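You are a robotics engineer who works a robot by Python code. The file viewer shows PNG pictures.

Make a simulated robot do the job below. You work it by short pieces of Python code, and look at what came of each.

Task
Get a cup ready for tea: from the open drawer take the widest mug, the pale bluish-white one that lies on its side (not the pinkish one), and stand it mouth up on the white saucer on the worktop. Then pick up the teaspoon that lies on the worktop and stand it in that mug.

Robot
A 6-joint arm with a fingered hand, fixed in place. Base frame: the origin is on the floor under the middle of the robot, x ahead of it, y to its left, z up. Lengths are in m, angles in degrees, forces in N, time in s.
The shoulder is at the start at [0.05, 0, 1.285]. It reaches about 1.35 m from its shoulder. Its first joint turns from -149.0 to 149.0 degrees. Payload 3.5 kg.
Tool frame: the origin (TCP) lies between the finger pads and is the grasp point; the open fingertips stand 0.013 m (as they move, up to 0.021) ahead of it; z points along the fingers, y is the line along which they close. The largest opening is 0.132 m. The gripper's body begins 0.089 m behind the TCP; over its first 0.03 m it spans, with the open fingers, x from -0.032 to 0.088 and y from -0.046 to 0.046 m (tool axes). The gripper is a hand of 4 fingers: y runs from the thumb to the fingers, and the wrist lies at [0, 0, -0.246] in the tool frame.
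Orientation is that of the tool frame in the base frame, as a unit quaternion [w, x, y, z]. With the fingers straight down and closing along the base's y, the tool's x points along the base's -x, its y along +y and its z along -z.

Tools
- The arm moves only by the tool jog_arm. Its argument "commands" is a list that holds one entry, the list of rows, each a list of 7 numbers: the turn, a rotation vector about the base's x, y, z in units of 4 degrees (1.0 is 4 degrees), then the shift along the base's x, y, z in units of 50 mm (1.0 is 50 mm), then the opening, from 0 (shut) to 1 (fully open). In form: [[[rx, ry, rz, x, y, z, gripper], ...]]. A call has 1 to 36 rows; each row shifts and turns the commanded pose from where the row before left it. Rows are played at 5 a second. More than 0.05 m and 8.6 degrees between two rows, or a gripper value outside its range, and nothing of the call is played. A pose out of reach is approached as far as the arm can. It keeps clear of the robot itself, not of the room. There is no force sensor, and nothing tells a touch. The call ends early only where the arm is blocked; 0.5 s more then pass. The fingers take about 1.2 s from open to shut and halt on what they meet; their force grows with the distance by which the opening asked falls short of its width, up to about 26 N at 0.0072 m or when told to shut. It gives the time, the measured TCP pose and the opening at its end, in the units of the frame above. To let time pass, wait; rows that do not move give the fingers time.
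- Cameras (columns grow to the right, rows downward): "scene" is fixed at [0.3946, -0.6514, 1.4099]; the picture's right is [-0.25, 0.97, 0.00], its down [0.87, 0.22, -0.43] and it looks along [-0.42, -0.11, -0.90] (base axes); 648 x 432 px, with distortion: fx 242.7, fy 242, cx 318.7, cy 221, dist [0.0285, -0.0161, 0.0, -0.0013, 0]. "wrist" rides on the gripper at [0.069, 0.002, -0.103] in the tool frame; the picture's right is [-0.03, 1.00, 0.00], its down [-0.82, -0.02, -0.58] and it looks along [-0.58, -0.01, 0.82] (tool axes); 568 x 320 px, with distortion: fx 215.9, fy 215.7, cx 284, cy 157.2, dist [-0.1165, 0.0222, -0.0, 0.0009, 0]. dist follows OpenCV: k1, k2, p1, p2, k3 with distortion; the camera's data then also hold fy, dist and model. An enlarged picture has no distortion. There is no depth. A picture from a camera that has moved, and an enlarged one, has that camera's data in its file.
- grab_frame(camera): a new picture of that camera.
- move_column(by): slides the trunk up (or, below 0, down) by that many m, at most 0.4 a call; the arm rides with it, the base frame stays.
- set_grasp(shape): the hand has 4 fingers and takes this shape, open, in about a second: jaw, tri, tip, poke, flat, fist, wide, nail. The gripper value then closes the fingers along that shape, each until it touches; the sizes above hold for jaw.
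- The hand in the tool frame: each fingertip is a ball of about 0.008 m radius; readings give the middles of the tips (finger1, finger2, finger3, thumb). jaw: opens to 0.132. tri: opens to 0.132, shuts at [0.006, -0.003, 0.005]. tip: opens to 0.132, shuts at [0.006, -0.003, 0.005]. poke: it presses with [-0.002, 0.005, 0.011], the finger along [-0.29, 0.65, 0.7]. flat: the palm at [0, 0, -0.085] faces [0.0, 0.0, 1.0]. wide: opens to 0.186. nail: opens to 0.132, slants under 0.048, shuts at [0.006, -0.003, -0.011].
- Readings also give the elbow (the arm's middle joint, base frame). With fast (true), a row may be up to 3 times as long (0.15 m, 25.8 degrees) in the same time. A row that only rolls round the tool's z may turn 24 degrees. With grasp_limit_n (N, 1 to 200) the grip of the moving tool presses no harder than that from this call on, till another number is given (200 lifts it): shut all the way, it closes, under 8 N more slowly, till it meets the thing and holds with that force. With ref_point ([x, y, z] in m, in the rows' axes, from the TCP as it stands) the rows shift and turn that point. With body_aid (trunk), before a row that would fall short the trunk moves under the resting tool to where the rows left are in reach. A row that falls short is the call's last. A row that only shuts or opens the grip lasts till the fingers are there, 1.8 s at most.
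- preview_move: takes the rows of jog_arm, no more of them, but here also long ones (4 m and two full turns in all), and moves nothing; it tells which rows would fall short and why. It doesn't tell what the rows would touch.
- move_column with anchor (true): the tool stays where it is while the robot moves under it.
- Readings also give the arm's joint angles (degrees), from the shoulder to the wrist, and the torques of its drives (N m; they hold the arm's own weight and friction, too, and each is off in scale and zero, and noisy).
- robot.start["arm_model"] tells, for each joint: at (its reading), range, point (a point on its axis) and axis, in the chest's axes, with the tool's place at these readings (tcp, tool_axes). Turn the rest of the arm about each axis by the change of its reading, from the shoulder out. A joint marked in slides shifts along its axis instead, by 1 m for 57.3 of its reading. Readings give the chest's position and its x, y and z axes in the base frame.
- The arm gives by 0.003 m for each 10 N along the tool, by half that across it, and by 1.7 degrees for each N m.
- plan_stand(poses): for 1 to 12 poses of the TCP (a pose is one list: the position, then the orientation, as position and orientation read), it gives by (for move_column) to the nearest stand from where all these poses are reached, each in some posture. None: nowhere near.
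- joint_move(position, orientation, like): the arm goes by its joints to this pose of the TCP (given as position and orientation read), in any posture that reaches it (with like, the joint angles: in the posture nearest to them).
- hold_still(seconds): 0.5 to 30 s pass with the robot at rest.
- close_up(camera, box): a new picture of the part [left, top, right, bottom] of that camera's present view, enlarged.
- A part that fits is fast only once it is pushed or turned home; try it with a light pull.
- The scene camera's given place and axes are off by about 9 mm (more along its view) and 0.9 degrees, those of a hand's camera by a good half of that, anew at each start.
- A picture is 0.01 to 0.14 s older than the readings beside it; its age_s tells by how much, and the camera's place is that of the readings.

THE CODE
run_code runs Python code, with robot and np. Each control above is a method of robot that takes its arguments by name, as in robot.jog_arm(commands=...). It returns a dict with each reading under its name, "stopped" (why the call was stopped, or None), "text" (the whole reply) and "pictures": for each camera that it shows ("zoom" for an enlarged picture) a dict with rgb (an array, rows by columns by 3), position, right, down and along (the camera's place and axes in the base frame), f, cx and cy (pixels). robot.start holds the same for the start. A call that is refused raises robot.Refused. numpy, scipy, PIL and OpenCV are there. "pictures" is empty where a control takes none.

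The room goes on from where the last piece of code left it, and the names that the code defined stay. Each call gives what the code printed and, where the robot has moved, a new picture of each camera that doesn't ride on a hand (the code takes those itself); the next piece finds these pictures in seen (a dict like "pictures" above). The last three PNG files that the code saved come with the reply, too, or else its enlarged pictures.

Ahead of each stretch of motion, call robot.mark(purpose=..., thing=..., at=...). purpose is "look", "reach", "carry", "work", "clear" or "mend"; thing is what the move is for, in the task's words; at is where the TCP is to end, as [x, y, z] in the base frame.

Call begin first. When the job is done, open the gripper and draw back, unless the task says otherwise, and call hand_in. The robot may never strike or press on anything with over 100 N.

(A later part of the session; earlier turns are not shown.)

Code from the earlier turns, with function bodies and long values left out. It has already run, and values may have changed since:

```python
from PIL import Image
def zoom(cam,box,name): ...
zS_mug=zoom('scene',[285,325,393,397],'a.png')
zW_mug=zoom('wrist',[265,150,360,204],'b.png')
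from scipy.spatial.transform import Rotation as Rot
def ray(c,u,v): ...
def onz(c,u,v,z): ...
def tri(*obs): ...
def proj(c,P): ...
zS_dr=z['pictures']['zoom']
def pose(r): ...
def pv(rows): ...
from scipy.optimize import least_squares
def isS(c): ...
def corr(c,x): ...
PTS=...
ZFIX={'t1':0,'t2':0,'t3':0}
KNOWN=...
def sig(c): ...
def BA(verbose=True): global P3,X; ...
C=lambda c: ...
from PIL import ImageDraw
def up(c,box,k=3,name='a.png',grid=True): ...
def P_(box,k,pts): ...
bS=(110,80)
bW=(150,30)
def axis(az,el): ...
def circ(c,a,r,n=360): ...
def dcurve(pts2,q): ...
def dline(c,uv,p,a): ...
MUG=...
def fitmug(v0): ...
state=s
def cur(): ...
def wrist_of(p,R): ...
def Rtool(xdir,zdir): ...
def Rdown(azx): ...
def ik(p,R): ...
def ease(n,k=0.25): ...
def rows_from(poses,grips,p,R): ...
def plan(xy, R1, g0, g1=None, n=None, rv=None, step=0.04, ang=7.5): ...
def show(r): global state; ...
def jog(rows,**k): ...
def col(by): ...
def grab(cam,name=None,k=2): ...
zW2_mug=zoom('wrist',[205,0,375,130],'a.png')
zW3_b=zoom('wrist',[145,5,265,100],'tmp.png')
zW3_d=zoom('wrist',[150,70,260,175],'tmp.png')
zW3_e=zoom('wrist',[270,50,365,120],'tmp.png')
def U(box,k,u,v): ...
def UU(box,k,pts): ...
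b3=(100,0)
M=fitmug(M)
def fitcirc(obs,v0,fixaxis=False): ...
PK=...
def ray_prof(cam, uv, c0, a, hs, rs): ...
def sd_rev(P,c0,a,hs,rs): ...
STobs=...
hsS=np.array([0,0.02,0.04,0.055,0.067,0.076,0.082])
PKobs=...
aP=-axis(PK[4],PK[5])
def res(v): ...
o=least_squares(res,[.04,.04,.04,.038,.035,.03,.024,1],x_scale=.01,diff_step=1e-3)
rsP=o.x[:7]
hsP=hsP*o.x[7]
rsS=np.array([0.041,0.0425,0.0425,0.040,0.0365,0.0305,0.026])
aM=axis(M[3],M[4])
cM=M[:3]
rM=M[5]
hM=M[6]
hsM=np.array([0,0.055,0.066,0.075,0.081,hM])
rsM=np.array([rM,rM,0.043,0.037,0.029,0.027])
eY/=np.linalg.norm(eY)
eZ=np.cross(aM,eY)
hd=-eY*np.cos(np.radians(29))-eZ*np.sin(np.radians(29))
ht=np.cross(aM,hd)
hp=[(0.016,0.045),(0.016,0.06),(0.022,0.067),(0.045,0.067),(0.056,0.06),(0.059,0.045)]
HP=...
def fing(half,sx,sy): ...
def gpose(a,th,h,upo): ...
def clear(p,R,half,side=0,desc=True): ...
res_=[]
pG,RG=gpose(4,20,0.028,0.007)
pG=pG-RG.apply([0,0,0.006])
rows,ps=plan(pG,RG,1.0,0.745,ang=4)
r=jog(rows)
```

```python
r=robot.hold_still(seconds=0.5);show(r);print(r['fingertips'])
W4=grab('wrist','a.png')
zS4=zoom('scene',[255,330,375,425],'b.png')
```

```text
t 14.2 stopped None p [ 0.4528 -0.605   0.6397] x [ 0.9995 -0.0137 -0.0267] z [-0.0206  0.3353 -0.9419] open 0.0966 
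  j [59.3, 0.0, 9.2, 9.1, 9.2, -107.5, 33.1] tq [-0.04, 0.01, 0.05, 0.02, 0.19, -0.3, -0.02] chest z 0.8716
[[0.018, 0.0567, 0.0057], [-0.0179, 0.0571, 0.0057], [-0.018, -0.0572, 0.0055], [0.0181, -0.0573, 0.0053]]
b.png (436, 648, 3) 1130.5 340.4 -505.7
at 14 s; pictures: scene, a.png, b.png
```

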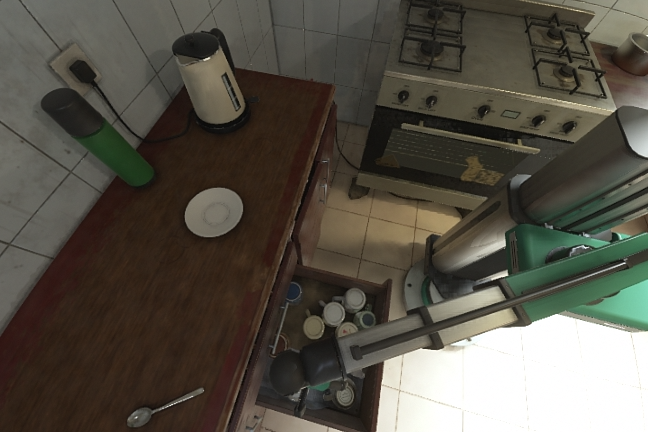

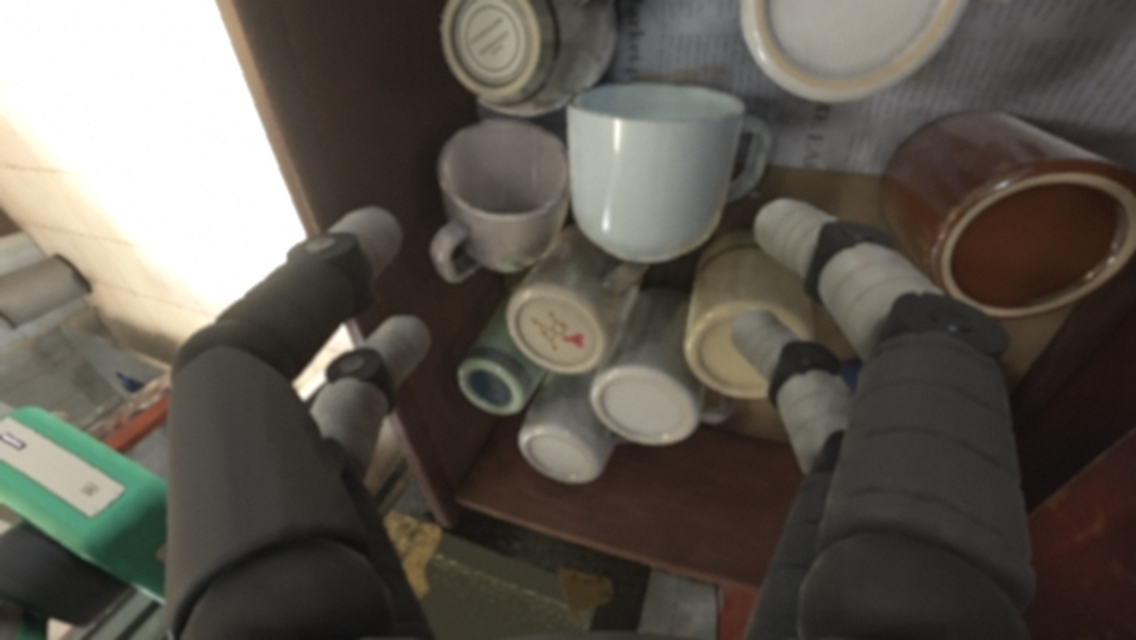

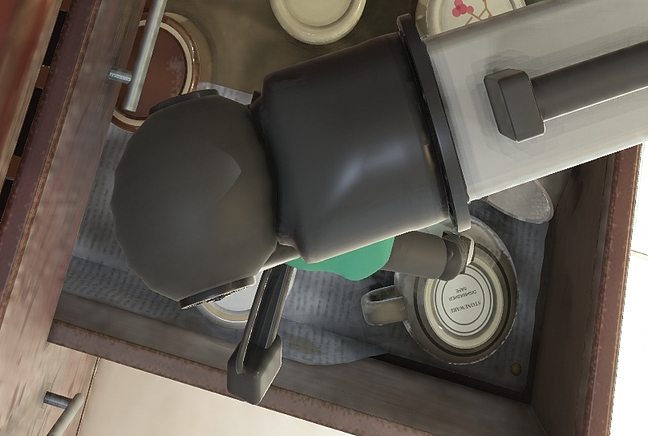

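```python
p4,R4=cur()
def intool(c,u,v,xplane,p,R):
    o,d=ray(C(c),u,v);o=R.inv().apply(o-p);d=R.inv().apply(d);return o+d*(xplane-o[0])/d[0]
zW4_R=zoom('wrist',[350,85,520,200],'tmp.png');zW4_L=zoom('wrist',[70,85,240,200],'tmp.png');zW4_m=zoom('wrist',[210,20,395,140],'tmp.png')
def overlay(c,curves,name,k=2,pts=()):
    im=Image.fromarray((255*(c['rgb']/255.)**.75).astype('uint8'));im=im.resize((im.width*k,im.height*k),Image.BICUBIC);d=ImageDraw.Draw(im);K=C(c)
    for cv_,colr in curves:
        q=(proj(K,cv_)+.5)*k-.5;d.line([tuple(x) for x in q],fill=colr)
    for P,rr,colr in pts:
        q=(proj(K,P)[0]+.5)*k-.5;rp=rr*K['f']/((P-K['position'])@K['along'])*k;d.ellipse([q[0]-rp,q[1]-rp,q[0]+rp,q[1]+rp],outline=colr)
    im.save(name)
T4=p4+R4.apply(np.array(r['fingertips']))
overlay(zW4_R,[],'a.png',pts=[(t,.008,'red') for t in T4]);overlay(zW4_L,[],'b.png',pts=[(t,.008,'red') for t in T4])
overlay(zW4_m,[(circ(cM,aM,rM),'red'),(circ(PK[:3],aP,PK[3]),'yellow')]+[(circ(np.array([0.5127,-0.5271,0.449+h]),np.array([0,0,1.]),rr),'cyan') for h,rr in zip(hsS[::2],rsS[::2])],'c.png',pts=[(t,.0005,'lime') for t in HP])
```

```text
tmp.png (319, 568, 3) 520.1 -123.8 200.7
tmp.png (319, 568, 3) 526.3 635.7 200.7
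tmp.png (319, 568, 3) 524.0 234.1 360.9
at 14 s; pictures: a.png, b.png, c.png
```

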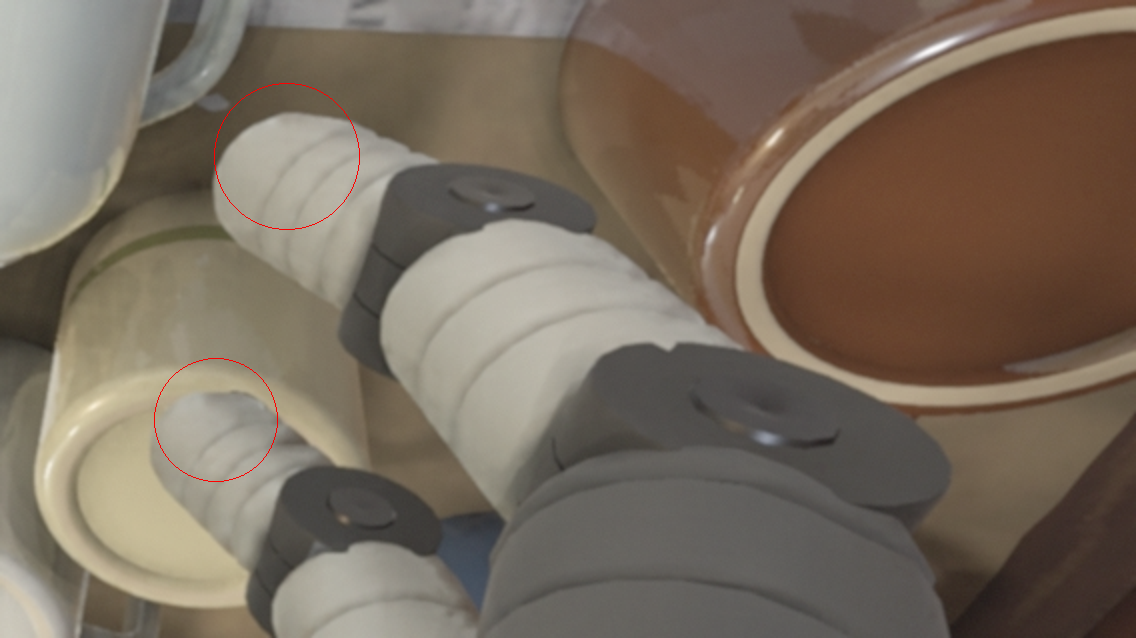

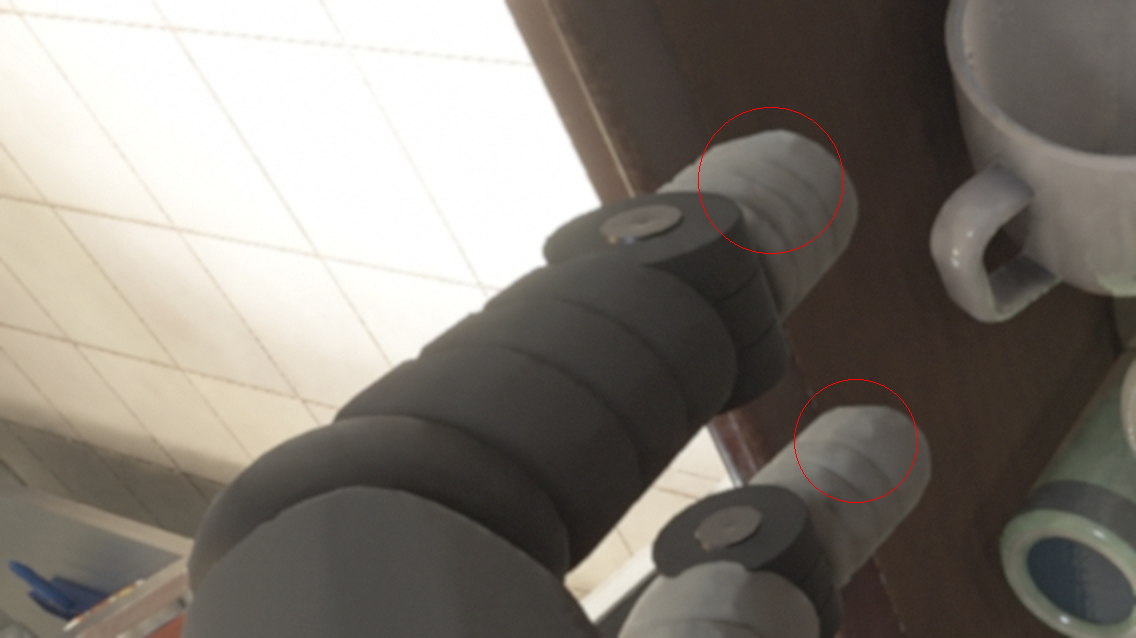

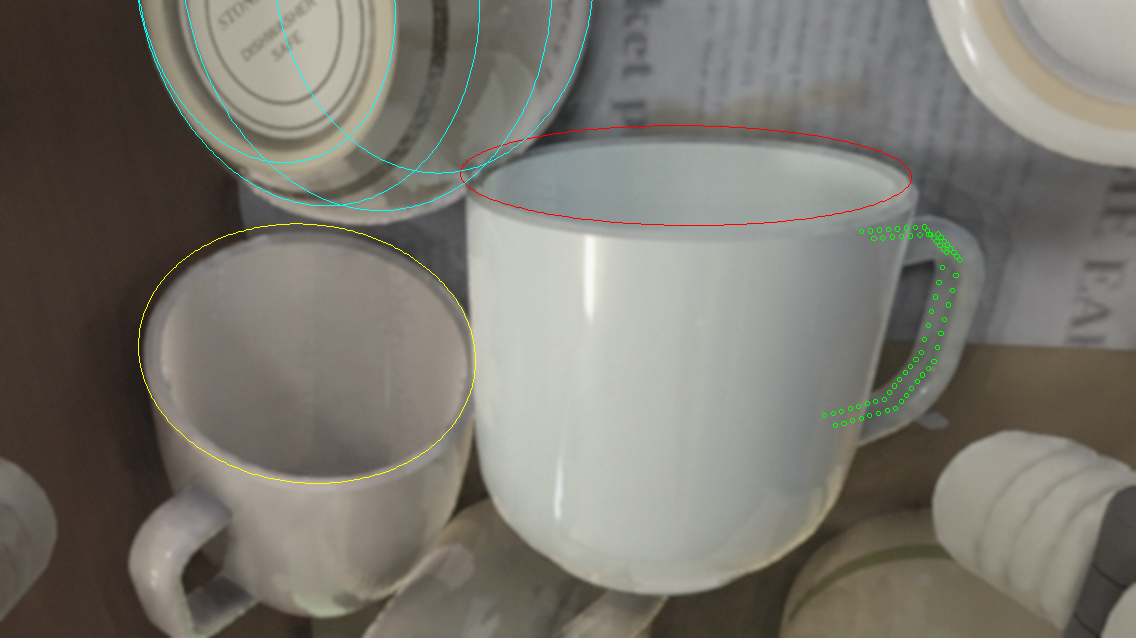

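```python
print(intool(zW4_R,246,96,.027,p4,R4),intool(zW4_R,382,205,.029,p4,R4),intool(zW4_R,181,253,-.009,p4,R4),intool(zW4_L,320,111,.027,p4,R4),intool(zW4_L,364,263,-.009,p4,R4))
PTS['stone']+=[(zW4_m,*U((0,0),2,289,12))]
PTS['chip']+=[(zW4_m,*U((0,0),2,932,421))]
PTS['flower']+=[(W4,*U((0,0),2,577,341))]
BA(False)
MUG['rim']+=[(zW4_m,UU((0,0),2,[(466,186),(520,153),(600,140),(700,137),(800,143),(880,162),(918,195),(520,221),(690,240),(850,229)]))]
MUG['side']+=[(zW4_m,UU((0,0),2,[(467,230),(471,330),(478,430),(908,240),(885,340),(862,430)]))]
M=fitmug(M)
```

```text
[ 0.027   0.0584 -0.0244] [ 0.029   0.0532 -0.0575] [-0.009   0.0602 -0.0218] [ 0.027  -0.0539 -0.0241] [-0.009  -0.0597 -0.021 ]
cost 54.03265358076392 scene [ 0.0026 -0.0097 -0.0125] [ 0.5125  0.271  -0.89  ] wrist [-0.0054  0.0028  0.0013] [ 0.1293  0.221  -0.3057]
rim centre [ 0.4796 -0.5962  0.4915] az,el [-1.9199  2.133 ] r,h,rf [0.0455 0.0837 0.027 ] rms mm 0.978339221932566
at 14 s; pictures: none, as the robot has not moved
```

```python
def twin(c,uv1,uv2,p,R):
    A=np.zeros((3,3));b=np.zeros(3)
    for uv,sh in((uv1,0),(uv2,0.036)):
        o,d=ray(C(c),*uv);o=R.inv().apply(o-p)+[sh,0,0];d=R.inv().apply(d);Mx=np.eye(3)-np.outer(d,d);A+=Mx;b+=Mx@o
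    return np.linalg.solve(A,b)
print(twin(zW4_R,(246,96),(181,253),p4,R4),twin(zW4_L,(320,111),(364,263),p4,R4))
for xp in(.024,.026,.028): print(intool(zW4_R,382,205,xp,p4,R4))
overlay(zW4_R,[],'a.png',pts=[(t,.008,'red') for t in T4]);overlay(zW4_L,[],'b.png',pts=[(t,.008,'red') for t in T4])
```

```text
[ 0.0254  0.0607 -0.0175] [ 0.0229 -0.0631 -0.0147]
[ 0.024   0.0609 -0.0481]
[ 0.026   0.0577 -0.0508]
[ 0.028   0.0545 -0.0535]
at 14 s; pictures: a.png, b.png
```

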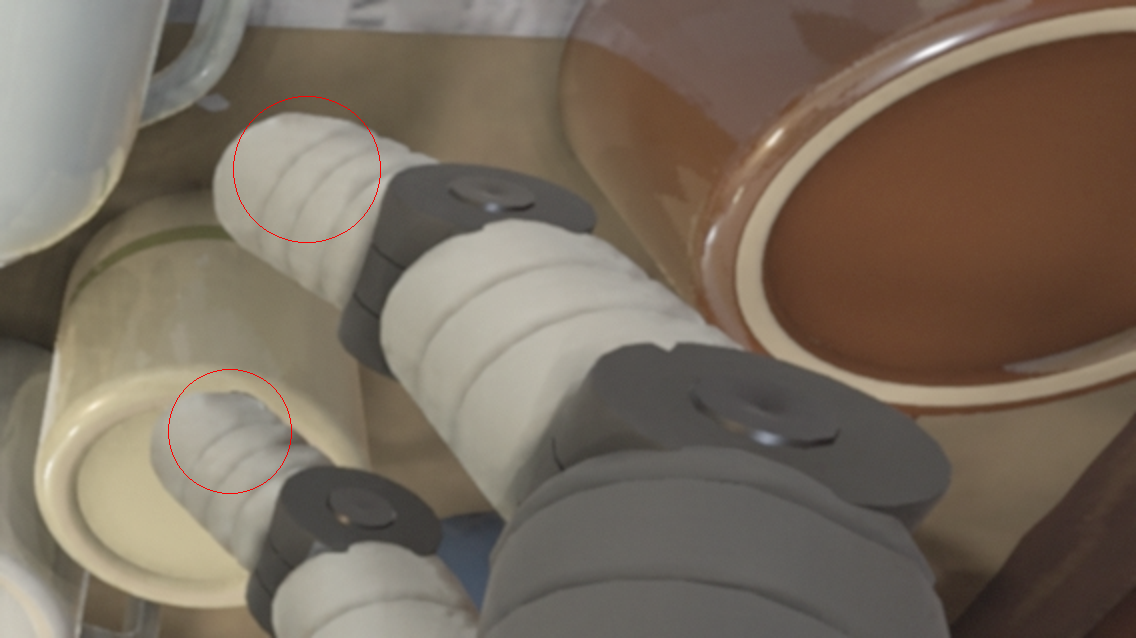

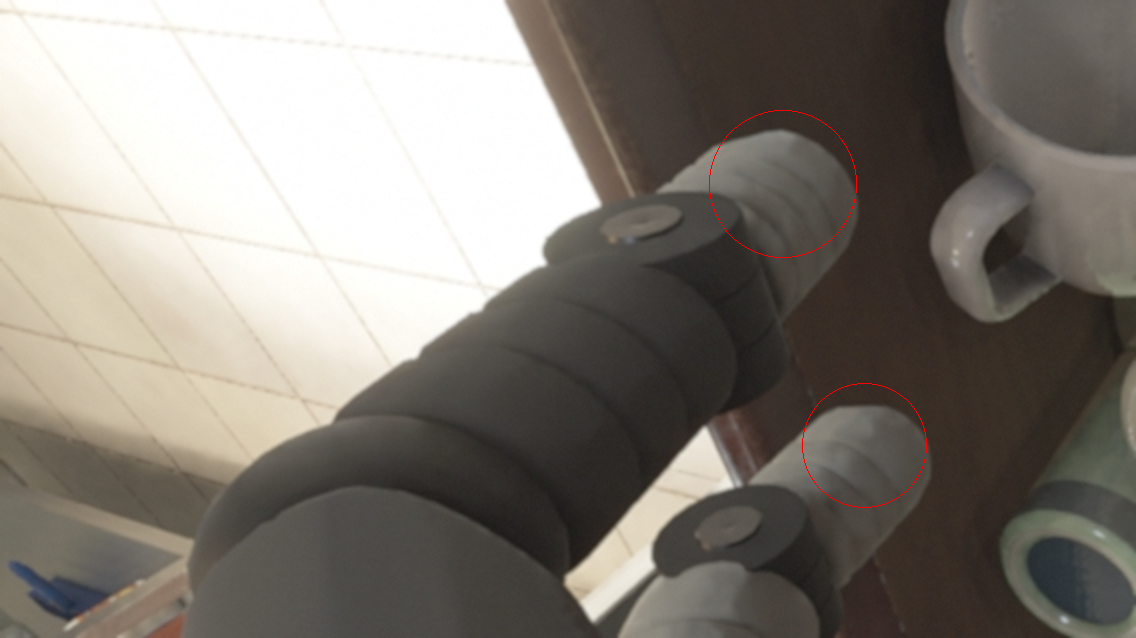

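```python
VIEW={}
def vkey(c): return tuple(np.round(c['position'],4))
def corr2(c,x,dv=None):
    d=corr(c,x)
    if dv is not None:
        Q=Rot.from_rotvec(dv[3:]);piv=np.array(c['position'])+0.1*np.array(c['along'])
        d['position']=piv+Q.apply(d['position']-piv)+dv[:3]
        for k in('right','down','along'): d[k]=Q.apply(d[k])
    return d
KNOWN+=[(zW4_R,144,90,T4[0],5),(zW4_R,106,225,T4[1],5),(zW4_L,392,100,T4[3],5),(zW4_L,434,232,T4[2],5)]
def BA(verbose=False):
    global X,P3,VIEW
    names=list(PTS);views=sorted({vkey(c) for n in names for c,_,_ in PTS[n] if not isS(c)});nv=len(views)
    P0=np.array([tri(*[(corr(c,X),u,w) for c,u,w in PTS[n]])[0] for n in names])
    def res(v):
        x=v[:12];D=v[12:12+6*nv].reshape(-1,6);P=v[12+6*nv:].reshape(-1,3);r=[]
        r+=list(x[:3]/0.009)+list(x[3:6]/np.radians(.9))+list(x[6:9]/0.005)+list(x[9:12]/np.radians(.5))
        r+=list(D[:,:3].ravel()/0.0007)+list(D[:,3:].ravel()/np.radians(.2));cache={}
        def cc(c):
            if id(c) not in cache: cache[id(c)]=corr2(c,x,None if isS(c) else D[views.index(vkey(c))])
            return cache[id(c)]
        for n,p in zip(names,P):
            for c,u,w in PTS[n]: r+=list((proj(cc(c),p)[0]-[u,w])/sig(c))
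            if n in ZFIX: r.append((p[2]-ZFIX[n])/0.002)
        for c,u,w,p,sg in KNOWN: r+=list((proj(corr(c,x),p)[0]-[u,w])/sg)
        return np.array(r)
    o=least_squares(res,np.r_[X,np.zeros(6*nv),P0.ravel()],x_scale=0.01,loss='soft_l1',max_nfev=40)
    X=o.x[:12];VIEW=dict(zip(views,o.x[12:12+6*nv].reshape(-1,6)));P3=dict(zip(names,o.x[12+6*nv:].reshape(-1,3)))
    print('cost',o.cost,'scene',X[:3],np.degrees(X[3:6]),'wrist',X[6:9],np.degrees(X[9:12]))
    for k,v in VIEW.items(): print(k,v[:3]*1000,np.degrees(v[3:]))
    if verbose:
        for n in names: print(n,P3[n],[np.round(proj(C(c),P3[n])[0]-[u,w],1).tolist() for c,u,w in PTS[n]])
        for c,u,w,p,sg in KNOWN: print(np.round(proj(corr(c,X),p)[0]-[u,w],1),end=' ')
C=lambda c:corr2(c,X,VIEW.get(vkey(c)))
BA(True);M=fitmug(M)
robot.mark(purpose='reach',thing='pale bluish-white mug',at=[0.452,-0.602,0.503])
col(-0.097)
W5=grab('wrist','a.png');zW5=zoom('wrist',[150,50,430,210],'b.png')
```

```text
cost 36.67972081474083 scene [-0.0002 -0.0115 -0.0125] [ 0.377   0.4816 -0.579 ] wrist [-0.0042  0.0016 -0.0002] [ 0.0654  0.131  -0.0678]
(np.float64(-0.1051), np.float64(-0.6933), np.float64(1.0187)) [-0.0043 -0.0177  0.0299] [ 0.0029 -0.0273  0.0215]
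(np.float64(-0.1051), np.float64(-0.6918), np.float64(1.1392)) [ 0.0844 -0.0029  0.0989] [-0.038  -0.0304 -0.2485]
(np.float64(0.5217), np.float64(-0.6422), np.float64(0.7328)) [0.5954 0.4898 0.9399] [ 0.0526 -0.3367  0.1923]
(np.float64(0.5393), np.float64(-0.6231), np.float64(1.0191)) [-0.0337 -0.1322 -0.1112] [-0.0801 -0.0125 -0.0083]
(np.float64(0.5393), np.float64(-0.6221), np.float64(0.726)) [-0.6751 -0.2556 -1.4481] [-0.0123  0.07   -0.028 ]
flower [ 0.3436 -0.5659  0.5335] [[0.8, -0.3], [0.4, -0.0], [-0.1, 0.3], [0.1, -0.0], [-0.1, 0.3], [1.3, -1.0]]
stone [ 0.5137 -0.5262  0.5267] [[-0.0, -0.8], [-1.3, -1.0], [0.5, -0.1], [0.5, -0.2], [0.3, -0.1], [-3.4, -0.0]]
cream [ 0.3559 -0.6682  0.5298] [[-0.9, 0.2], [-0.4, 0.1], [-0.5, 0.2], [0.2, -0.1], [-0.4, -0.4]]
wnear [ 0.5291 -0.6738  0.5357] [[-1.5, 1.2], [0.3, -0.9], [-0.2, 0.4], [0.0, 0.2]]
wmid [ 0.2972 -0.6117  0.5355] [[1.1, -0.3], [-0.4, 0.9], [-0.1, -0.3], [0.4, 0.6]]
wfar [ 0.2313 -0.5512  0.5471] [[0.9, 2.3], [0.1, -0.4], [0.4, 0.1]]
green [ 0.288  -0.4969  0.5428] [[0.5, -0.3], [0.2, 0.5], [0.2, -0.1]]
dcorner [ 0.1481 -0.4493  0.5978] [[-1.4, 0.1], [0.7, -0.0]]
sp_end [ 0.5339 -0.8454  0.8324] [[0.6, 0.3], [-0.7, 0.1]]
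sp_neck [ 0.5886 -0.9204  0.8421] [[0.8, 0.4], [-1.1, 0.1]]
sp_tip [ 0.6193 -0.9592  0.8361] [[-1.2, -0.7], [7.2, -0.2]]
t1 [-0.1004 -0.4992  0.0002] [[-0.1, 0.3], [0.0, -0.1]]
t3 [ 0.2013 -0.1996 -0.0003] [[-0.0, -0.3], [0.1, 0.2]]
b1 [-0.0039 -0.2139  0.047 ] [[0.5, -0.1], [-0.2, 0.0]]
b2 [ 0.1842 -0.1095  0.0474] [[0.4, -0.1], [-0.2, 0.0]]
b3 [0.1905 0.1032 0.0516] [[-0.1, 0.0], [0.0, -0.0]]
chip [ 0.4184 -0.6588  0.4467] [[-0.2, -0.0], [-1.0, 0.1], [-0.1, -0.4], [0.5, 0.3]]
fl2 [ 0.3331 -0.5491  0.5337] [[-0.6, -1.8], [0.1, 0.1], [0.4, 0.3], [-0.5, -0.5]]
[-0.   0.2] [ 0.1 -0.3] [ 5.9 13.7] [-1.9  5.1] [ 3.1 11.9] [2.  4.4] [ 1.  -0.7] [ 2.6 -6.8] [-2.4 -1. ] [-3.3 -5. ] rim centre [ 0.4812 -0.5981  0.4916] az,el [-1.9388  2.2237] r,h,rf [0.0455 0.0841 0.0272] rms mm 0.7630081467219932
t 15.8 stopped None p [ 0.4514 -0.6051  0.5436] x [ 0.9995 -0.0137 -0.0267] z [-0.0206  0.3353 -0.9419] open 0.0966 
  j [59.3, 0.0, 9.2, 9.1, 9.2, -107.5, 33.1] tq [-0.44, 0.04, -0.26, -0.28, 0.14, -0.25, -0.03] chest z 0.7746
b.png (319, 568, 3) 398.6 271.4 215.4
at 16 s; pictures: scene, a.png, b.png
```

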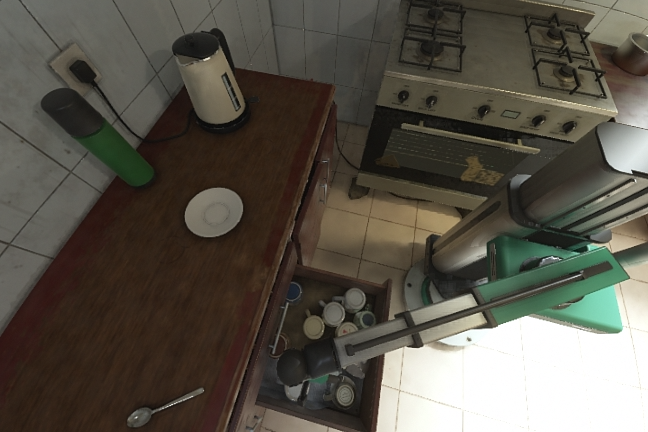

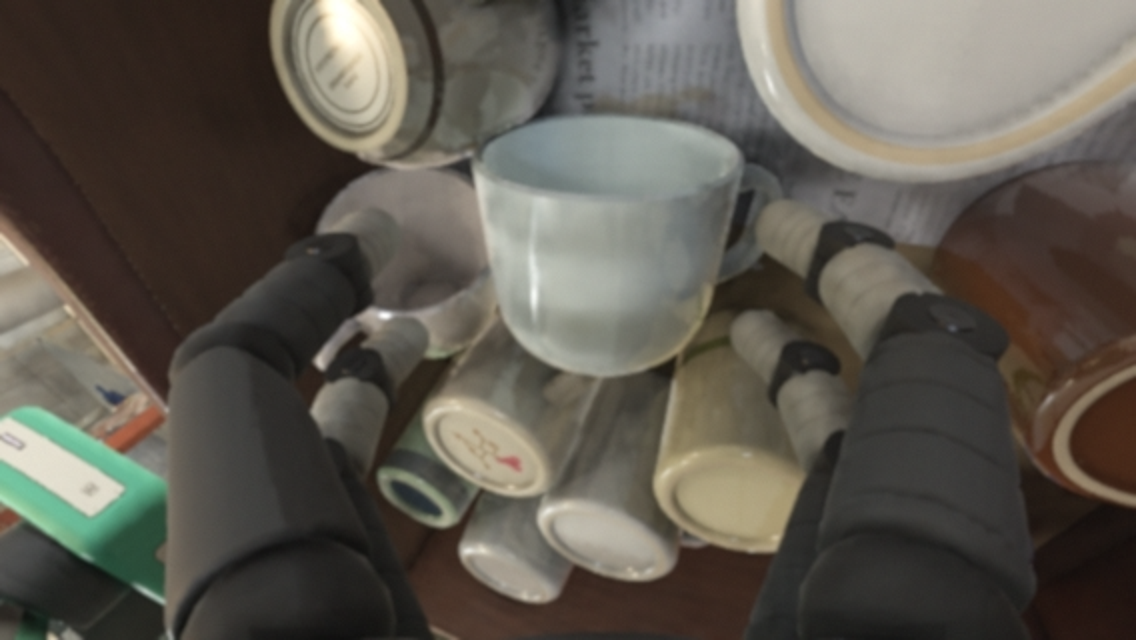

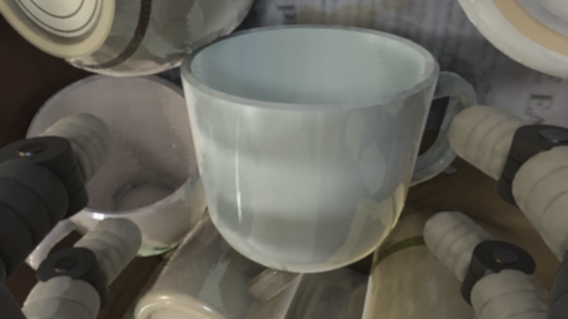

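```python
aM=axis(M[3],M[4]);cM=M[:3];rM=M[5];hM=M[6]
PK=fitcirc([(zS_mug,UU(bS,3,[(690,440),(715,520),(780,595),(900,680),(1030,727),(1100,690),(1080,610),(990,515),(870,430),(760,395)])),
 (zW3_d,UU(b3,3,[(180,328),(310,232),(480,200),(640,225),(770,320),(818,470),(770,595),(650,672),(500,695),(340,668),(225,602)])),
 (zW2_mug,UU(b3,3,[(82,470),(110,422),(180,407),(270,435),(326,505),(300,560),(220,575),(130,545)]))],PK)
zW5m=zoom('wrist',[200,45,410,163],'tmp.png')
cS=np.array([0.5135,-0.527,0.4472])
overlay(zW5m,[(circ(cM,aM,rM),'red'),(circ(PK[:3],aP,PK[3]),'yellow')]+[(circ(cS+[0,0,h],np.array([0,0,1.]),rr),'cyan') for h,rr in zip(hsS[[0,2,3,4,5]],rsS[[0,2,3,4,5]])],'a.png',pts=[(t,.0005,'lime') for t in HP])
overlay(zW5m,[],'b.png')
```

```text
[ 0.4435 -0.5127  0.5026  0.0405] [-20.7757  24.3245] rms 0.5814035499676715
tmp.png (319, 568, 3) 543.3 225.0 303.8
at 16 s; pictures: tmp.png, a.png, b.png
```

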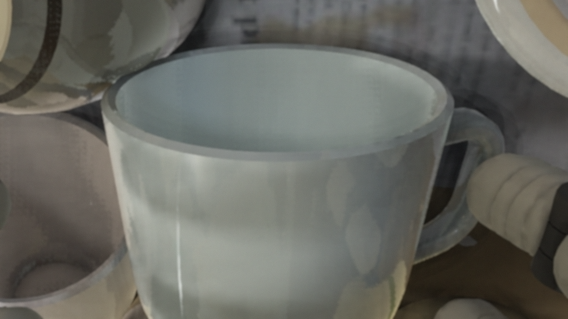

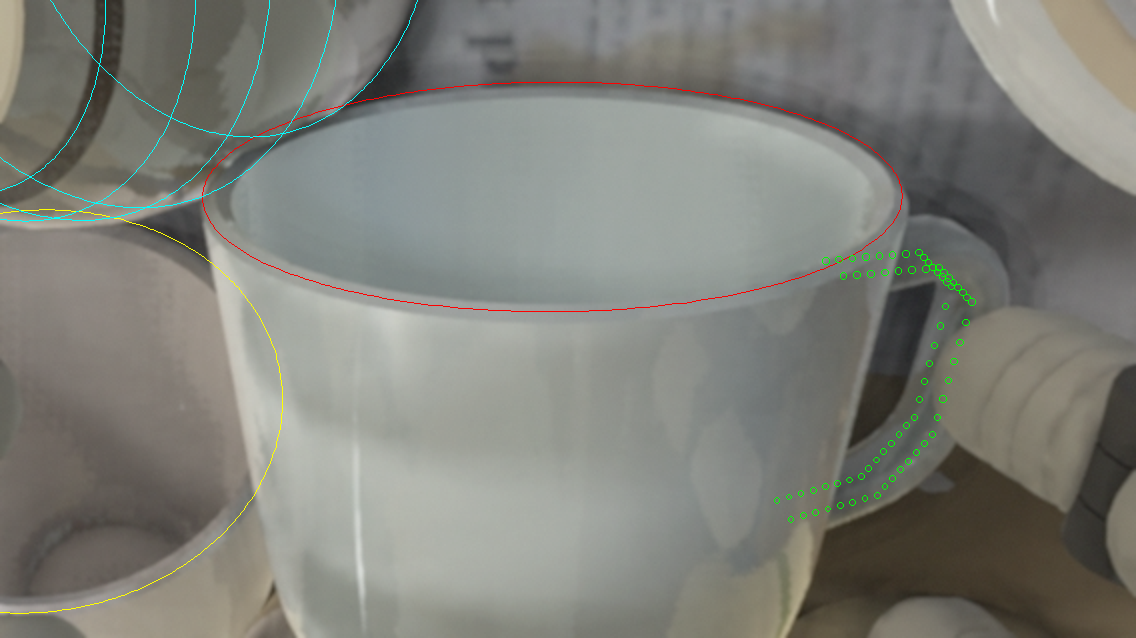

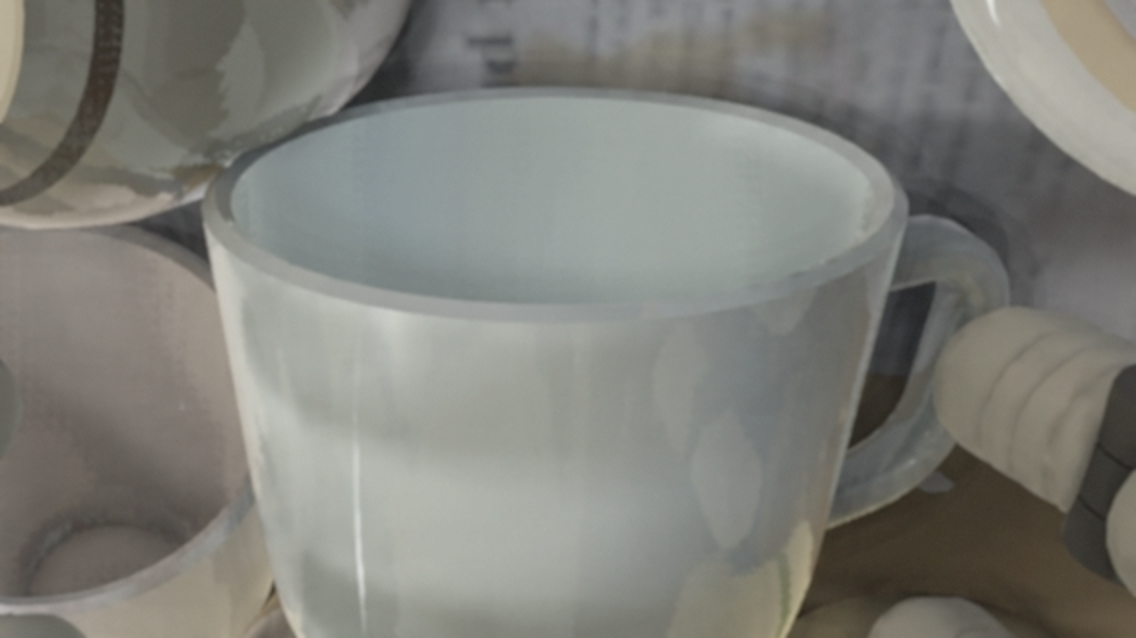

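```python
rim5=UU((0,0),2,[(203,208),(240,156),(340,112),(450,93),(560,88),(700,98),(820,130),(890,178),(908,215),(860,275),(730,311),(570,323),(400,311),(270,274)])
def res(v):
    K=C(zW5m);q=proj(K,circ(cM+v,aM,rM));return [dcurve(q,np.array(p)) for p in rim5]
o=least_squares(res,[-.001,0,0],x_scale=.001);d5=o.x;print(d5,np.round(o.fun,1))
eY=np.cross([0,0,1.],aM);eY/=np.linalg.norm(eY);eZ=np.cross(aM,eY)
Hobs=[(zW5m,d5,UU((0,0),2,[(930,215),(985,245),(1008,295),(950,455),(880,505),(835,526)])),(zW4_m,0,UU((0,0),2,[(925,215),(975,240),(985,280),(965,370),(930,410),(866,441)])),
 (zS_mug,0,UU(bS,3,[(240,198),(170,208),(115,270),(82,380),(80,430),(115,472),(155,484)])),(zW3_e,0,UU((60,0),2,[(400,237),(460,262),(485,330),(472,460),(440,535),(370,588)])),
 (zW_mug,0,UU(bW,3,[(77,300),(100,340),(155,358)]))]
def handle(v):
    ph,ro,h1,h2,w,c1,c2=v;hd=-eY*np.cos(ph)-eZ*np.sin(ph);ht=np.cross(aM,hd)
    t=np.linspace(0,np.pi/2,8)
    pts=[(h1,r) for r in np.linspace(.045,ro-c1,8)]+[(h1+c1-c1*np.cos(a),ro-c1+c1*np.sin(a)) for a in t]+[(h,ro) for h in np.linspace(h1+c1,h2-c2,14)]+[(h2-c2+c2*np.sin(a),ro-c2+c2*np.cos(a)) for a in t]+[(h2,r) for r in np.linspace(ro-c2,.043,5)]
    return [np.array([cM-aM*h+hd*r+ht*w*sg for h,r in pts]) for sg in(-1,0,1)]
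def res(v):
    Hs=handle(v);out=[]
    for cam,sh,pts in Hobs:
        K=C(cam);qs=[proj(K,H+sh) for H in Hs];sc=((cM-K['position'])@K['along']+.02)/K['f']
        out+=[(min(dcurve(q,np.array(p)) for q in qs)*sc-.003)*1000 for p in pts]
    return np.r_[out,(v[4]-.003)*500]
o=least_squares(res,[.5,.066,.015,.058,.003,.008,.015],x_scale=[.1]+[.005]*6);print(np.degrees(o.x[0]),o.x[1:],np.round(o.fun,1))
HP=np.concatenate(handle(o.x));print('lowest',HP[:,2].min()-.003)
def fing(half,sx,sy):
    A=[(0.0055,0,.0082),(-.002,.002,.0085),(-.009,.0035,.0085),(-.016,.005,.0105),(-.027,.005,.0098),(-.038,.005,.0098),(-.049,.004,.012)]
    return np.array([[sx*.018,sy*(half+.008+yy),zz] for zz,yy,rr in A]),np.array([a[2] for a in A])
aP=-axis(PK[4],PK[5])
def clear(p,R,half):
    out={};p=p-d5
    for nm,sx,sy in(('A+',1,-1),('B+',-1,-1),('A-',1,1),('B-',-1,1)):
        q,rs=fing(half,sx,sy);P=p+R.apply(q)
        P=np.concatenate([P+[0,0,dz] for dz in np.arange(0,.04,.002)]);rs=np.tile(rs,20)
        if sy<0:
            out[nm+'st']=(sd_rev(P,cS,np.array([0,0,1.]),hsS,rsS)-rs).min();out[nm+'pk']=(sd_rev(P,PK[:3],aP,hsP,rsP)-rs).min()
        else: out[nm+'h']=(np.linalg.norm(P[:,None]-HP[None],axis=2).min(1)-.003-rs).min()
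        out[nm+'m']=(sd_rev(P,cM,-aM,hsM,rsM)-rs).min()
    return {k:round(v*1000,1) for k,v in out.items()}
p5,R5=cur()
def info(p):
    q=p+R5.apply([0,0,.0055])-d5-cM;h=-q@aM;q=q+aM*h;return 'h %.4f up %.4f side %.4f'%(h,-q@R5.apply([0,0,1]),q@R5.apply([0,1,0]))
for z_ in(0.507,0.504,0.501,0.498):
  for dx,dy in((0,0),(0,.002),(.002,.002),(-.002,.002),(0,.004)):
    p=np.array([p5[0]+dx,p5[1]+dy,z_]);print(z_,dx,dy,info(p),clear(p,R5,0.049))
```

```text
[-0.0008 -0.0009  0.0015] [0.5 0.1 1.2 0.9 0.6 0.7 0.6 3.  0.2 3.6 0.5 1.2 1.2 1.2]
31.18550615278069 [0.0709 0.0147 0.059  0.0028 0.0115 0.0195] [ 0.2 -0.4 -0.3 -0.1 -0.9 -0.   0.4 -0.1  0.2  1.4  0.4 -0.1  0.5 -0.5 -0.6 -0.4  0.8  0.7  0.1 -0.8 -0.6 -0.4 -0.2  0.5 -0.1  0.5  0.7 -1.2 -0.1]
lowest 0.4479697658886774
0.507 0 0 h 0.0287 up 0.0110 side 0.0017 {'A+st': np.float64(3.8), 'A+pk': np.float64(34.0), 'A+m': np.float64(2.5), 'B+st': np.float64(36.2), 'B+pk': np.float64(3.6), 'B+m': np.float64(3.1), 'A-h': np.float64(7.7), 'A-m': np.float64(5.0), 'B-h': np.float64(12.7), 'B-m': np.float64(5.7)}
0.507 0 0.002 h 0.0287 up 0.0103 side -0.0002 {'A+st': np.float64(3.0), 'A+pk': np.float64(33.3), 'A+m': np.float64(4.3), 'B+st': np.float64(35.7), 'B+pk': np.float64(2.9), 'B+m': np.float64(4.8), 'A-h': np.float64(6.7), 'A-m': np.float64(3.0), 'B-h': np.float64(12.0), 'B-m': np.float64(3.7)}
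0.507 0.002 0.002 h 0.0267 up 0.0102 side -0.0003 {'A+st': np.float64(1.4), 'A+pk': np.float64(35.0), 'A+m': np.float64(4.3), 'B+st': np.float64(33.8), 'B+pk': np.float64(4.6), 'B+m': np.float64(4.8), 'A-h': np.float64(7.1), 'A-m': np.float64(2.9), 'B-h': np.float64(13.0), 'B-m': np.float64(3.7)}
0.507 -0.002 0.002 h 0.0307 up 0.0104 side -0.0002 {'A+st': np.float64(4.7), 'A+pk': np.float64(31.6), 'A+m': np.float64(4.3), 'B+st': np.float64(37.5), 'B+pk': np.float64(1.2), 'B+m': np.float64(4.8), 'A-h': np.float64(6.5), 'A-m': np.float64(3.1), 'B-h': np.float64(11.2), 'B-m': np.float64(3.8)}
0.507 0 0.004 h 0.0288 up 0.0096 side -0.0021 {'A+st': np.float64(2.3), 'A+pk': np.float64(32.7), 'A+m': np.float64(6.1), 'B+st': np.float64(35.2), 'B+pk': np.float64(2.3), 'B+m': np.float64(6.6), 'A-h': np.float64(5.7), 'A-m': np.float64(1.0), 'B-h': np.float64(11.2), 'B-m': np.float64(1.7)}
0.504 0 0 h 0.0288 up 0.0081 side 0.0027 {'A+st': np.float64(2.9), 'A+pk': np.float64(32.7), 'A+m': np.float64(1.1), 'B+st': np.float64(35.3), 'B+pk': np.float64(2.3), 'B+m': np.float64(1.6), 'A-h': np.float64(5.2), 'A-m': np.float64(5.0), 'B-h': np.float64(10.0), 'B-m': np.float64(5.7)}
0.504 0 0.002 h 0.0288 up 0.0075 side 0.0008 {'A+st': np.float64(2.0), 'A+pk': np.float64(32.1), 'A+m': np.float64(2.9), 'B+st': np.float64(34.8), 'B+pk': np.float64(1.7), 'B+m': np.float64(3.3), 'A-h': np.float64(4.2), 'A-m': np.float64(3.0), 'B-h': np.float64(9.5), 'B-m': np.float64(3.7)}
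0.504 0.002 0.002 h 0.0268 up 0.0074 side 0.0007 {'A+st': np.float64(0.3), 'A+pk': np.float64(33.8), 'A+m': np.float64(2.9), 'B+st': np.float64(33.0), 'B+pk': np.float64(3.4), 'B+m': np.float64(3.4), 'A-h': np.float64(4.7), 'A-m': np.float64(2.9), 'B-h': np.float64(10.5), 'B-m': np.float64(3.7)}
0.504 -0.002 0.002 h 0.0308 up 0.0076 side 0.0008 {'A+st': np.float64(3.8), 'A+pk': np.float64(30.4), 'A+m': np.float64(2.9), 'B+st': np.float64(36.7), 'B+pk': np.float64(-0.0), 'B+m': np.float64(3.3), 'A-h': np.float64(3.9), 'A-m': np.float64(3.1), 'B-h': np.float64(8.7), 'B-m': np.float64(3.8)}
0.504 0 0.004 h 0.0289 up 0.0068 side -0.0011 {'A+st': np.float64(1.2), 'A+pk': np.float64(31.4), 'A+m': np.float64(4.7), 'B+st': np.float64(34.4), 'B+pk': np.float64(1.0), 'B+m': np.float64(5.1), 'A-h': np.float64(3.2), 'A-m': np.float64(1.0), 'B-h': np.float64(8.9), 'B-m': np.float64(1.7)}
0.501 0 0 h 0.0289 up 0.0053 side 0.0037 {'A+st': np.float64(2.0), 'A+pk': np.float64(31.5), 'A+m': np.float64(-0.2), 'B+st': np.float64(34.5), 'B+pk': np.float64(1.1), 'B+m': np.float64(0.2), 'A-h': np.float64(2.7), 'A-m': np.float64(5.0), 'B-h': np.float64(7.3), 'B-m': np.float64(5.7)}
0.501 0 0.002 h 0.0290 up 0.0047 side 0.0018 {'A+st': np.float64(1.2), 'A+pk': np.float64(30.9), 'A+m': np.float64(1.7), 'B+st': np.float64(34.0), 'B+pk': np.float64(0.4), 'B+m': np.float64(2.0), 'A-h': np.float64(1.7), 'A-m': np.float64(3.0), 'B-h': np.float64(7.0), 'B-m': np.float64(3.7)}
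0.501 0.002 0.002 h 0.0270 up 0.0046 side 0.0018 {'A+st': np.float64(-0.5), 'A+pk': np.float64(32.6), 'A+m': np.float64(1.7), 'B+st': np.float64(32.1), 'B+pk': np.float64(2.1), 'B+m': np.float64(2.0), 'A-h': np.float64(2.3), 'A-m': np.float64(2.9), 'B-h': np.float64(7.8), 'B-m': np.float64(3.7)}
0.501 -0.002 0.002 h 0.0309 up 0.0048 side 0.0018 {'A+st': np.float64(2.9), 'A+pk': np.float64(29.1), 'A+m': np.float64(1.6), 'B+st': np.float64(35.9), 'B+pk': np.float64(-1.3), 'B+m': np.float64(2.0), 'A-h': np.float64(1.4), 'A-m': np.float64(3.1), 'B-h': np.float64(6.1), 'B-m': np.float64(3.8)}
0.501 0 0.004 h 0.0290 up 0.0040 side -0.0001 {'A+st': np.float64(0.4), 'A+pk': np.float64(30.2), 'A+m': np.float64(3.5), 'B+st': np.float64(33.6), 'B+pk': np.float64(-0.2), 'B+m': np.float64(3.8), 'A-h': np.float64(0.6), 'A-m': np.float64(1.0), 'B-h': np.float64(6.6), 'B-m': np.float64(1.7)}
0.498 0 0 h 0.0290 up 0.0025 side 0.0047 {'A+st': np.float64(1.2), 'A+pk': np.float64(30.3), 'A+m': np.float64(-1.3), 'B+st': np.float64(33.8), 'B+pk': np.float64(-0.2), 'B+m': np.float64(-1.1), 'A-h': np.float64(0.2), 'A-m': np.float64(5.0), 'B-h': np.float64(4.5), 'B-m': np.float64(5.7)}
0.498 0 0.002 h 0.0291 up 0.0018 side 0.0028 {'A+st': np.float64(0.3), 'A+pk': np.float64(29.6), 'A+m': np.float64(0.6), 'B+st': np.float64(33.3), 'B+pk': np.float64(-0.8), 'B+m': np.float64(0.8), 'A-h': np.float64(-0.8), 'A-m': np.float64(3.0), 'B-h': np.float64(4.3), 'B-m': np.float64(3.7)}
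0.498 0.002 0.002 h 0.0271 up 0.0018 side 0.0028 {'A+st': np.float64(-1.4), 'A+pk': np.float64(31.3), 'A+m': np.float64(0.6), 'B+st': np.float64(31.4), 'B+pk': np.float64(0.9), 'B+m': np.float64(0.8), 'A-h': np.float64(-0.1), 'A-m': np.float64(2.9), 'B-h': np.float64(5.1), 'B-m': np.float64(3.7)}
0.498 -0.002 0.002 h 0.0311 up 0.0019 side 0.0028 {'A+st': np.float64(2.1), 'A+pk': np.float64(27.9), 'A+m': np.float64(0.5), 'B+st': np.float64(35.2), 'B+pk': np.float64(-2.5), 'B+m': np.float64(0.7), 'A-h': np.float64(-1.1), 'A-m': np.float64(3.1), 'B-h': np.float64(3.5), 'B-m': np.float64(3.8)}
0.498 0 0.004 h 0.0291 up 0.0012 side 0.0009 {'A+st': np.float64(-0.4), 'A+pk': np.float64(29.0), 'A+m': np.float64(2.4), 'B+st': np.float64(32.8), 'B+pk': np.float64(-1.4), 'B+m': np.float64(2.6), 'A-h': np.float64(-1.8), 'A-m': np.float64(1.0), 'B-h': np.float64(4.1), 'B-m': np.float64(1.7)}
at 16 s; pictures: none, as the robot has not moved
```

```python
robot.mark(purpose='reach',thing='pale bluish-white mug',at=[0.4514,-0.6026,0.502])
jog([[0,0,0,0,0.05,0,0.745]])
col(-0.0413)
W6=grab('wrist','a.png');zW6=zoom('wrist',[120,60,450,245],'b.png');print(state['fingertips'])
```

```text
t 16.3 stopped None p [ 0.4531 -0.6021  0.543 ] x [ 0.9995 -0.0137 -0.0267] z [-0.0206  0.3353 -0.9419] open 0.0966 
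  j [59.2, 0.0, 9.1, 9.0, 9.3, -107.5, 33.2] tq [-0.21, 0.05, 0.0, 0.35, 0.18, -0.29, 0.0] chest z 0.7746
t 17.4 stopped None p [ 0.4524 -0.6013  0.5015] x [ 0.9996 -0.0117 -0.0264] z [-0.0209  0.3372 -0.9412] open 0.0966 
  j [59.2, 0.0, 9.1, 9.0, 9.3, -107.5, 33.2] tq [-0.14, 0.02, 0.07, -0.03, 0.17, -0.28, -0.03] chest z 0.7341
b.png (319, 568, 3) 337.8 282.9 167.8
[[0.018, 0.0567, 0.0057], [-0.0179, 0.0571, 0.0057], [-0.018, -0.0572, 0.0055], [0.0181, -0.0573, 0.0053]]
at 17 s; pictures: scene, a.png, b.png
```

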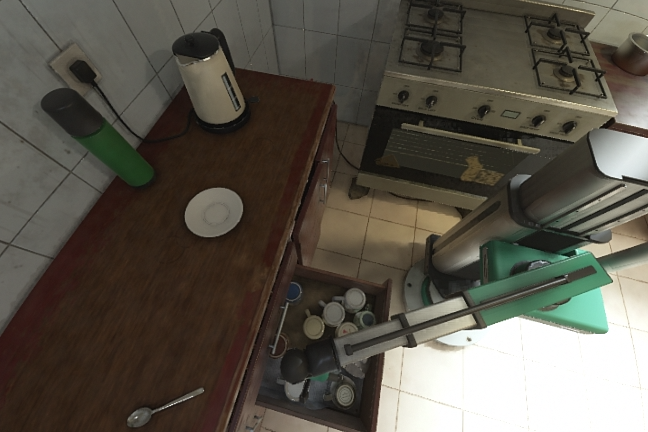

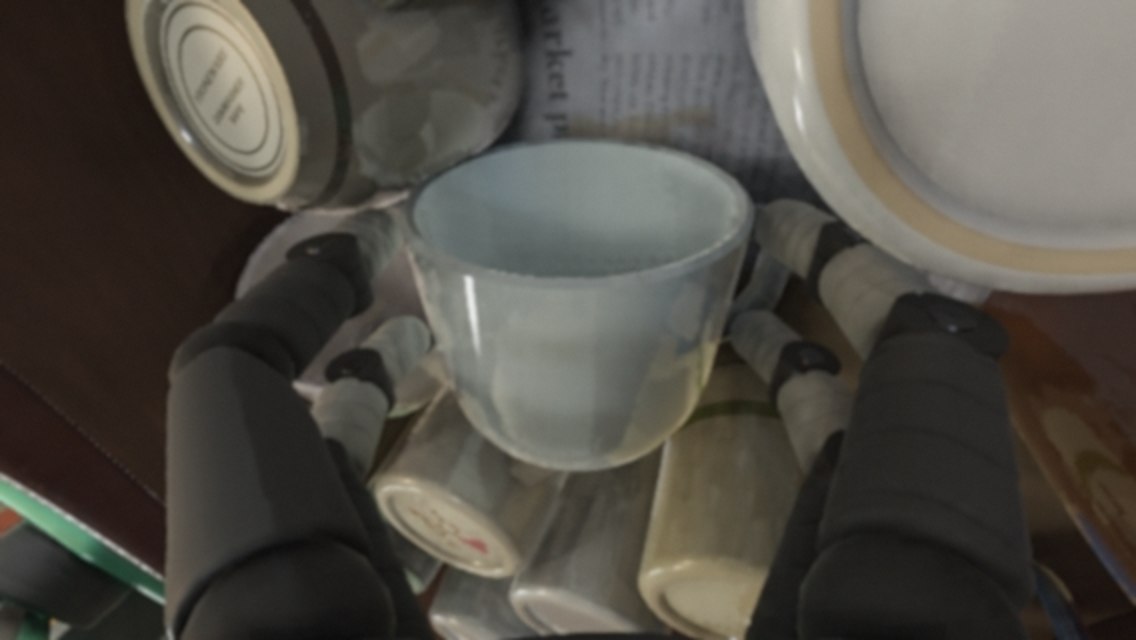

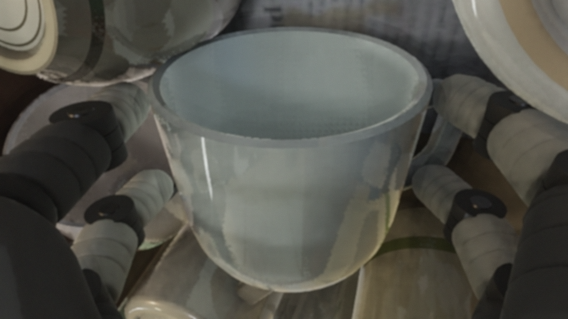

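```python
r=jog([[0,0,0,0,0,0,0.0]],grasp_limit_n=24);print(r['fingertips'])
W7=grab('wrist','a.png');zW7=zoom('wrist',[120,60,450,245],'b.png')
```

```text
t 18.4 stopped None p [ 0.4524 -0.6014  0.5014] x [ 0.9996 -0.014  -0.0248] z [-0.0186  0.3372 -0.9413] open 0.0854 
  j [59.2, 0.0, 9.1, 9.0, 9.3, -107.4, 33.2] tq [-0.03, 0.03, 0.03, 0.02, 0.3, -0.43, -0.02] chest z 0.7341
[[0.0174, 0.0495, 0.0056], [-0.0191, 0.0493, 0.0052], [-0.0183, -0.05, 0.0051], [0.0179, -0.0514, 0.0066]]
b.png (319, 568, 3) 337.8 282.9 167.8
at 18 s; pictures: scene, a.png, b.png
```

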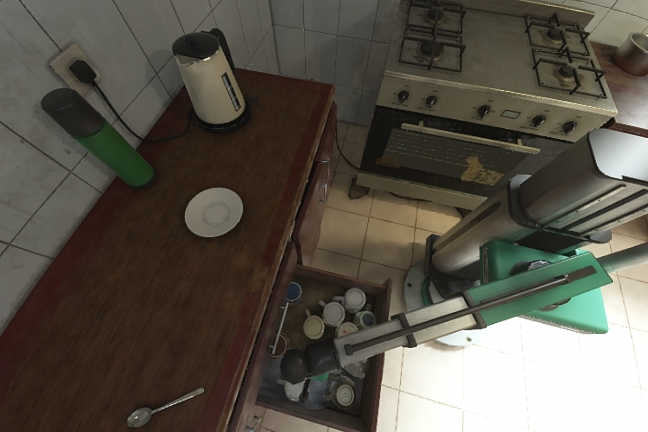

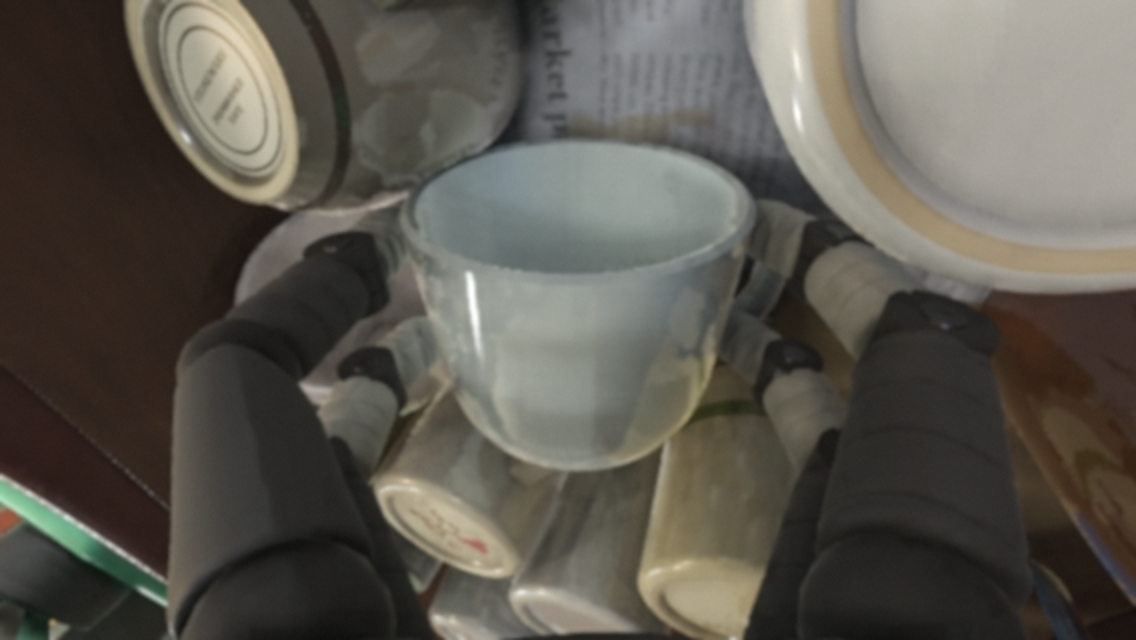

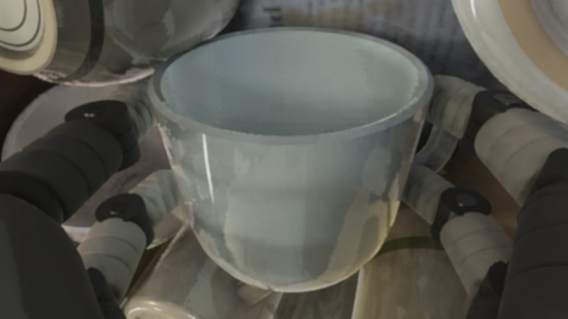

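```python
robot.mark(purpose='carry',thing='pale bluish-white mug',at=[0.452,-0.605,0.60])
jog([[0,0,0,0,-0.06,0,0.0]])
r=col(0.09);print(r['fingertips'])
W8=grab('wrist','a.png');zW8=zoom('wrist',[120,60,450,245],'b.png')
```

```text
t 19.3 stopped None p [ 0.4512 -0.605   0.5023] x [ 0.9996 -0.014  -0.0248] z [-0.0186  0.3372 -0.9413] open 0.0805 
  j [59.3, 0.0, 9.1, 9.1, 9.3, -107.5, 33.1] tq [0.18, 0.04, 0.54, 0.54, 0.19, -0.4, -0.03] chest z 0.7341
t 20.9 stopped None p [ 0.4517 -0.6032  0.5917] x [ 0.9996 -0.014  -0.0248] z [-0.0186  0.3372 -0.9413] open 0.0805 
  j [59.3, 0.0, 9.1, 9.1, 9.3, -107.4, 33.0] tq [-0.02, 0.04, 0.27, 0.24, 0.31, -0.67, -0.01] chest z 0.8258
[[0.018, 0.0494, 0.0044], [-0.0171, 0.0482, 0.005], [-0.018, -0.0492, 0.0051], [0.0176, -0.0502, 0.0059]]
b.png (319, 568, 3) 337.8 282.9 167.8
at 21 s; pictures: scene, a.png, b.png
```

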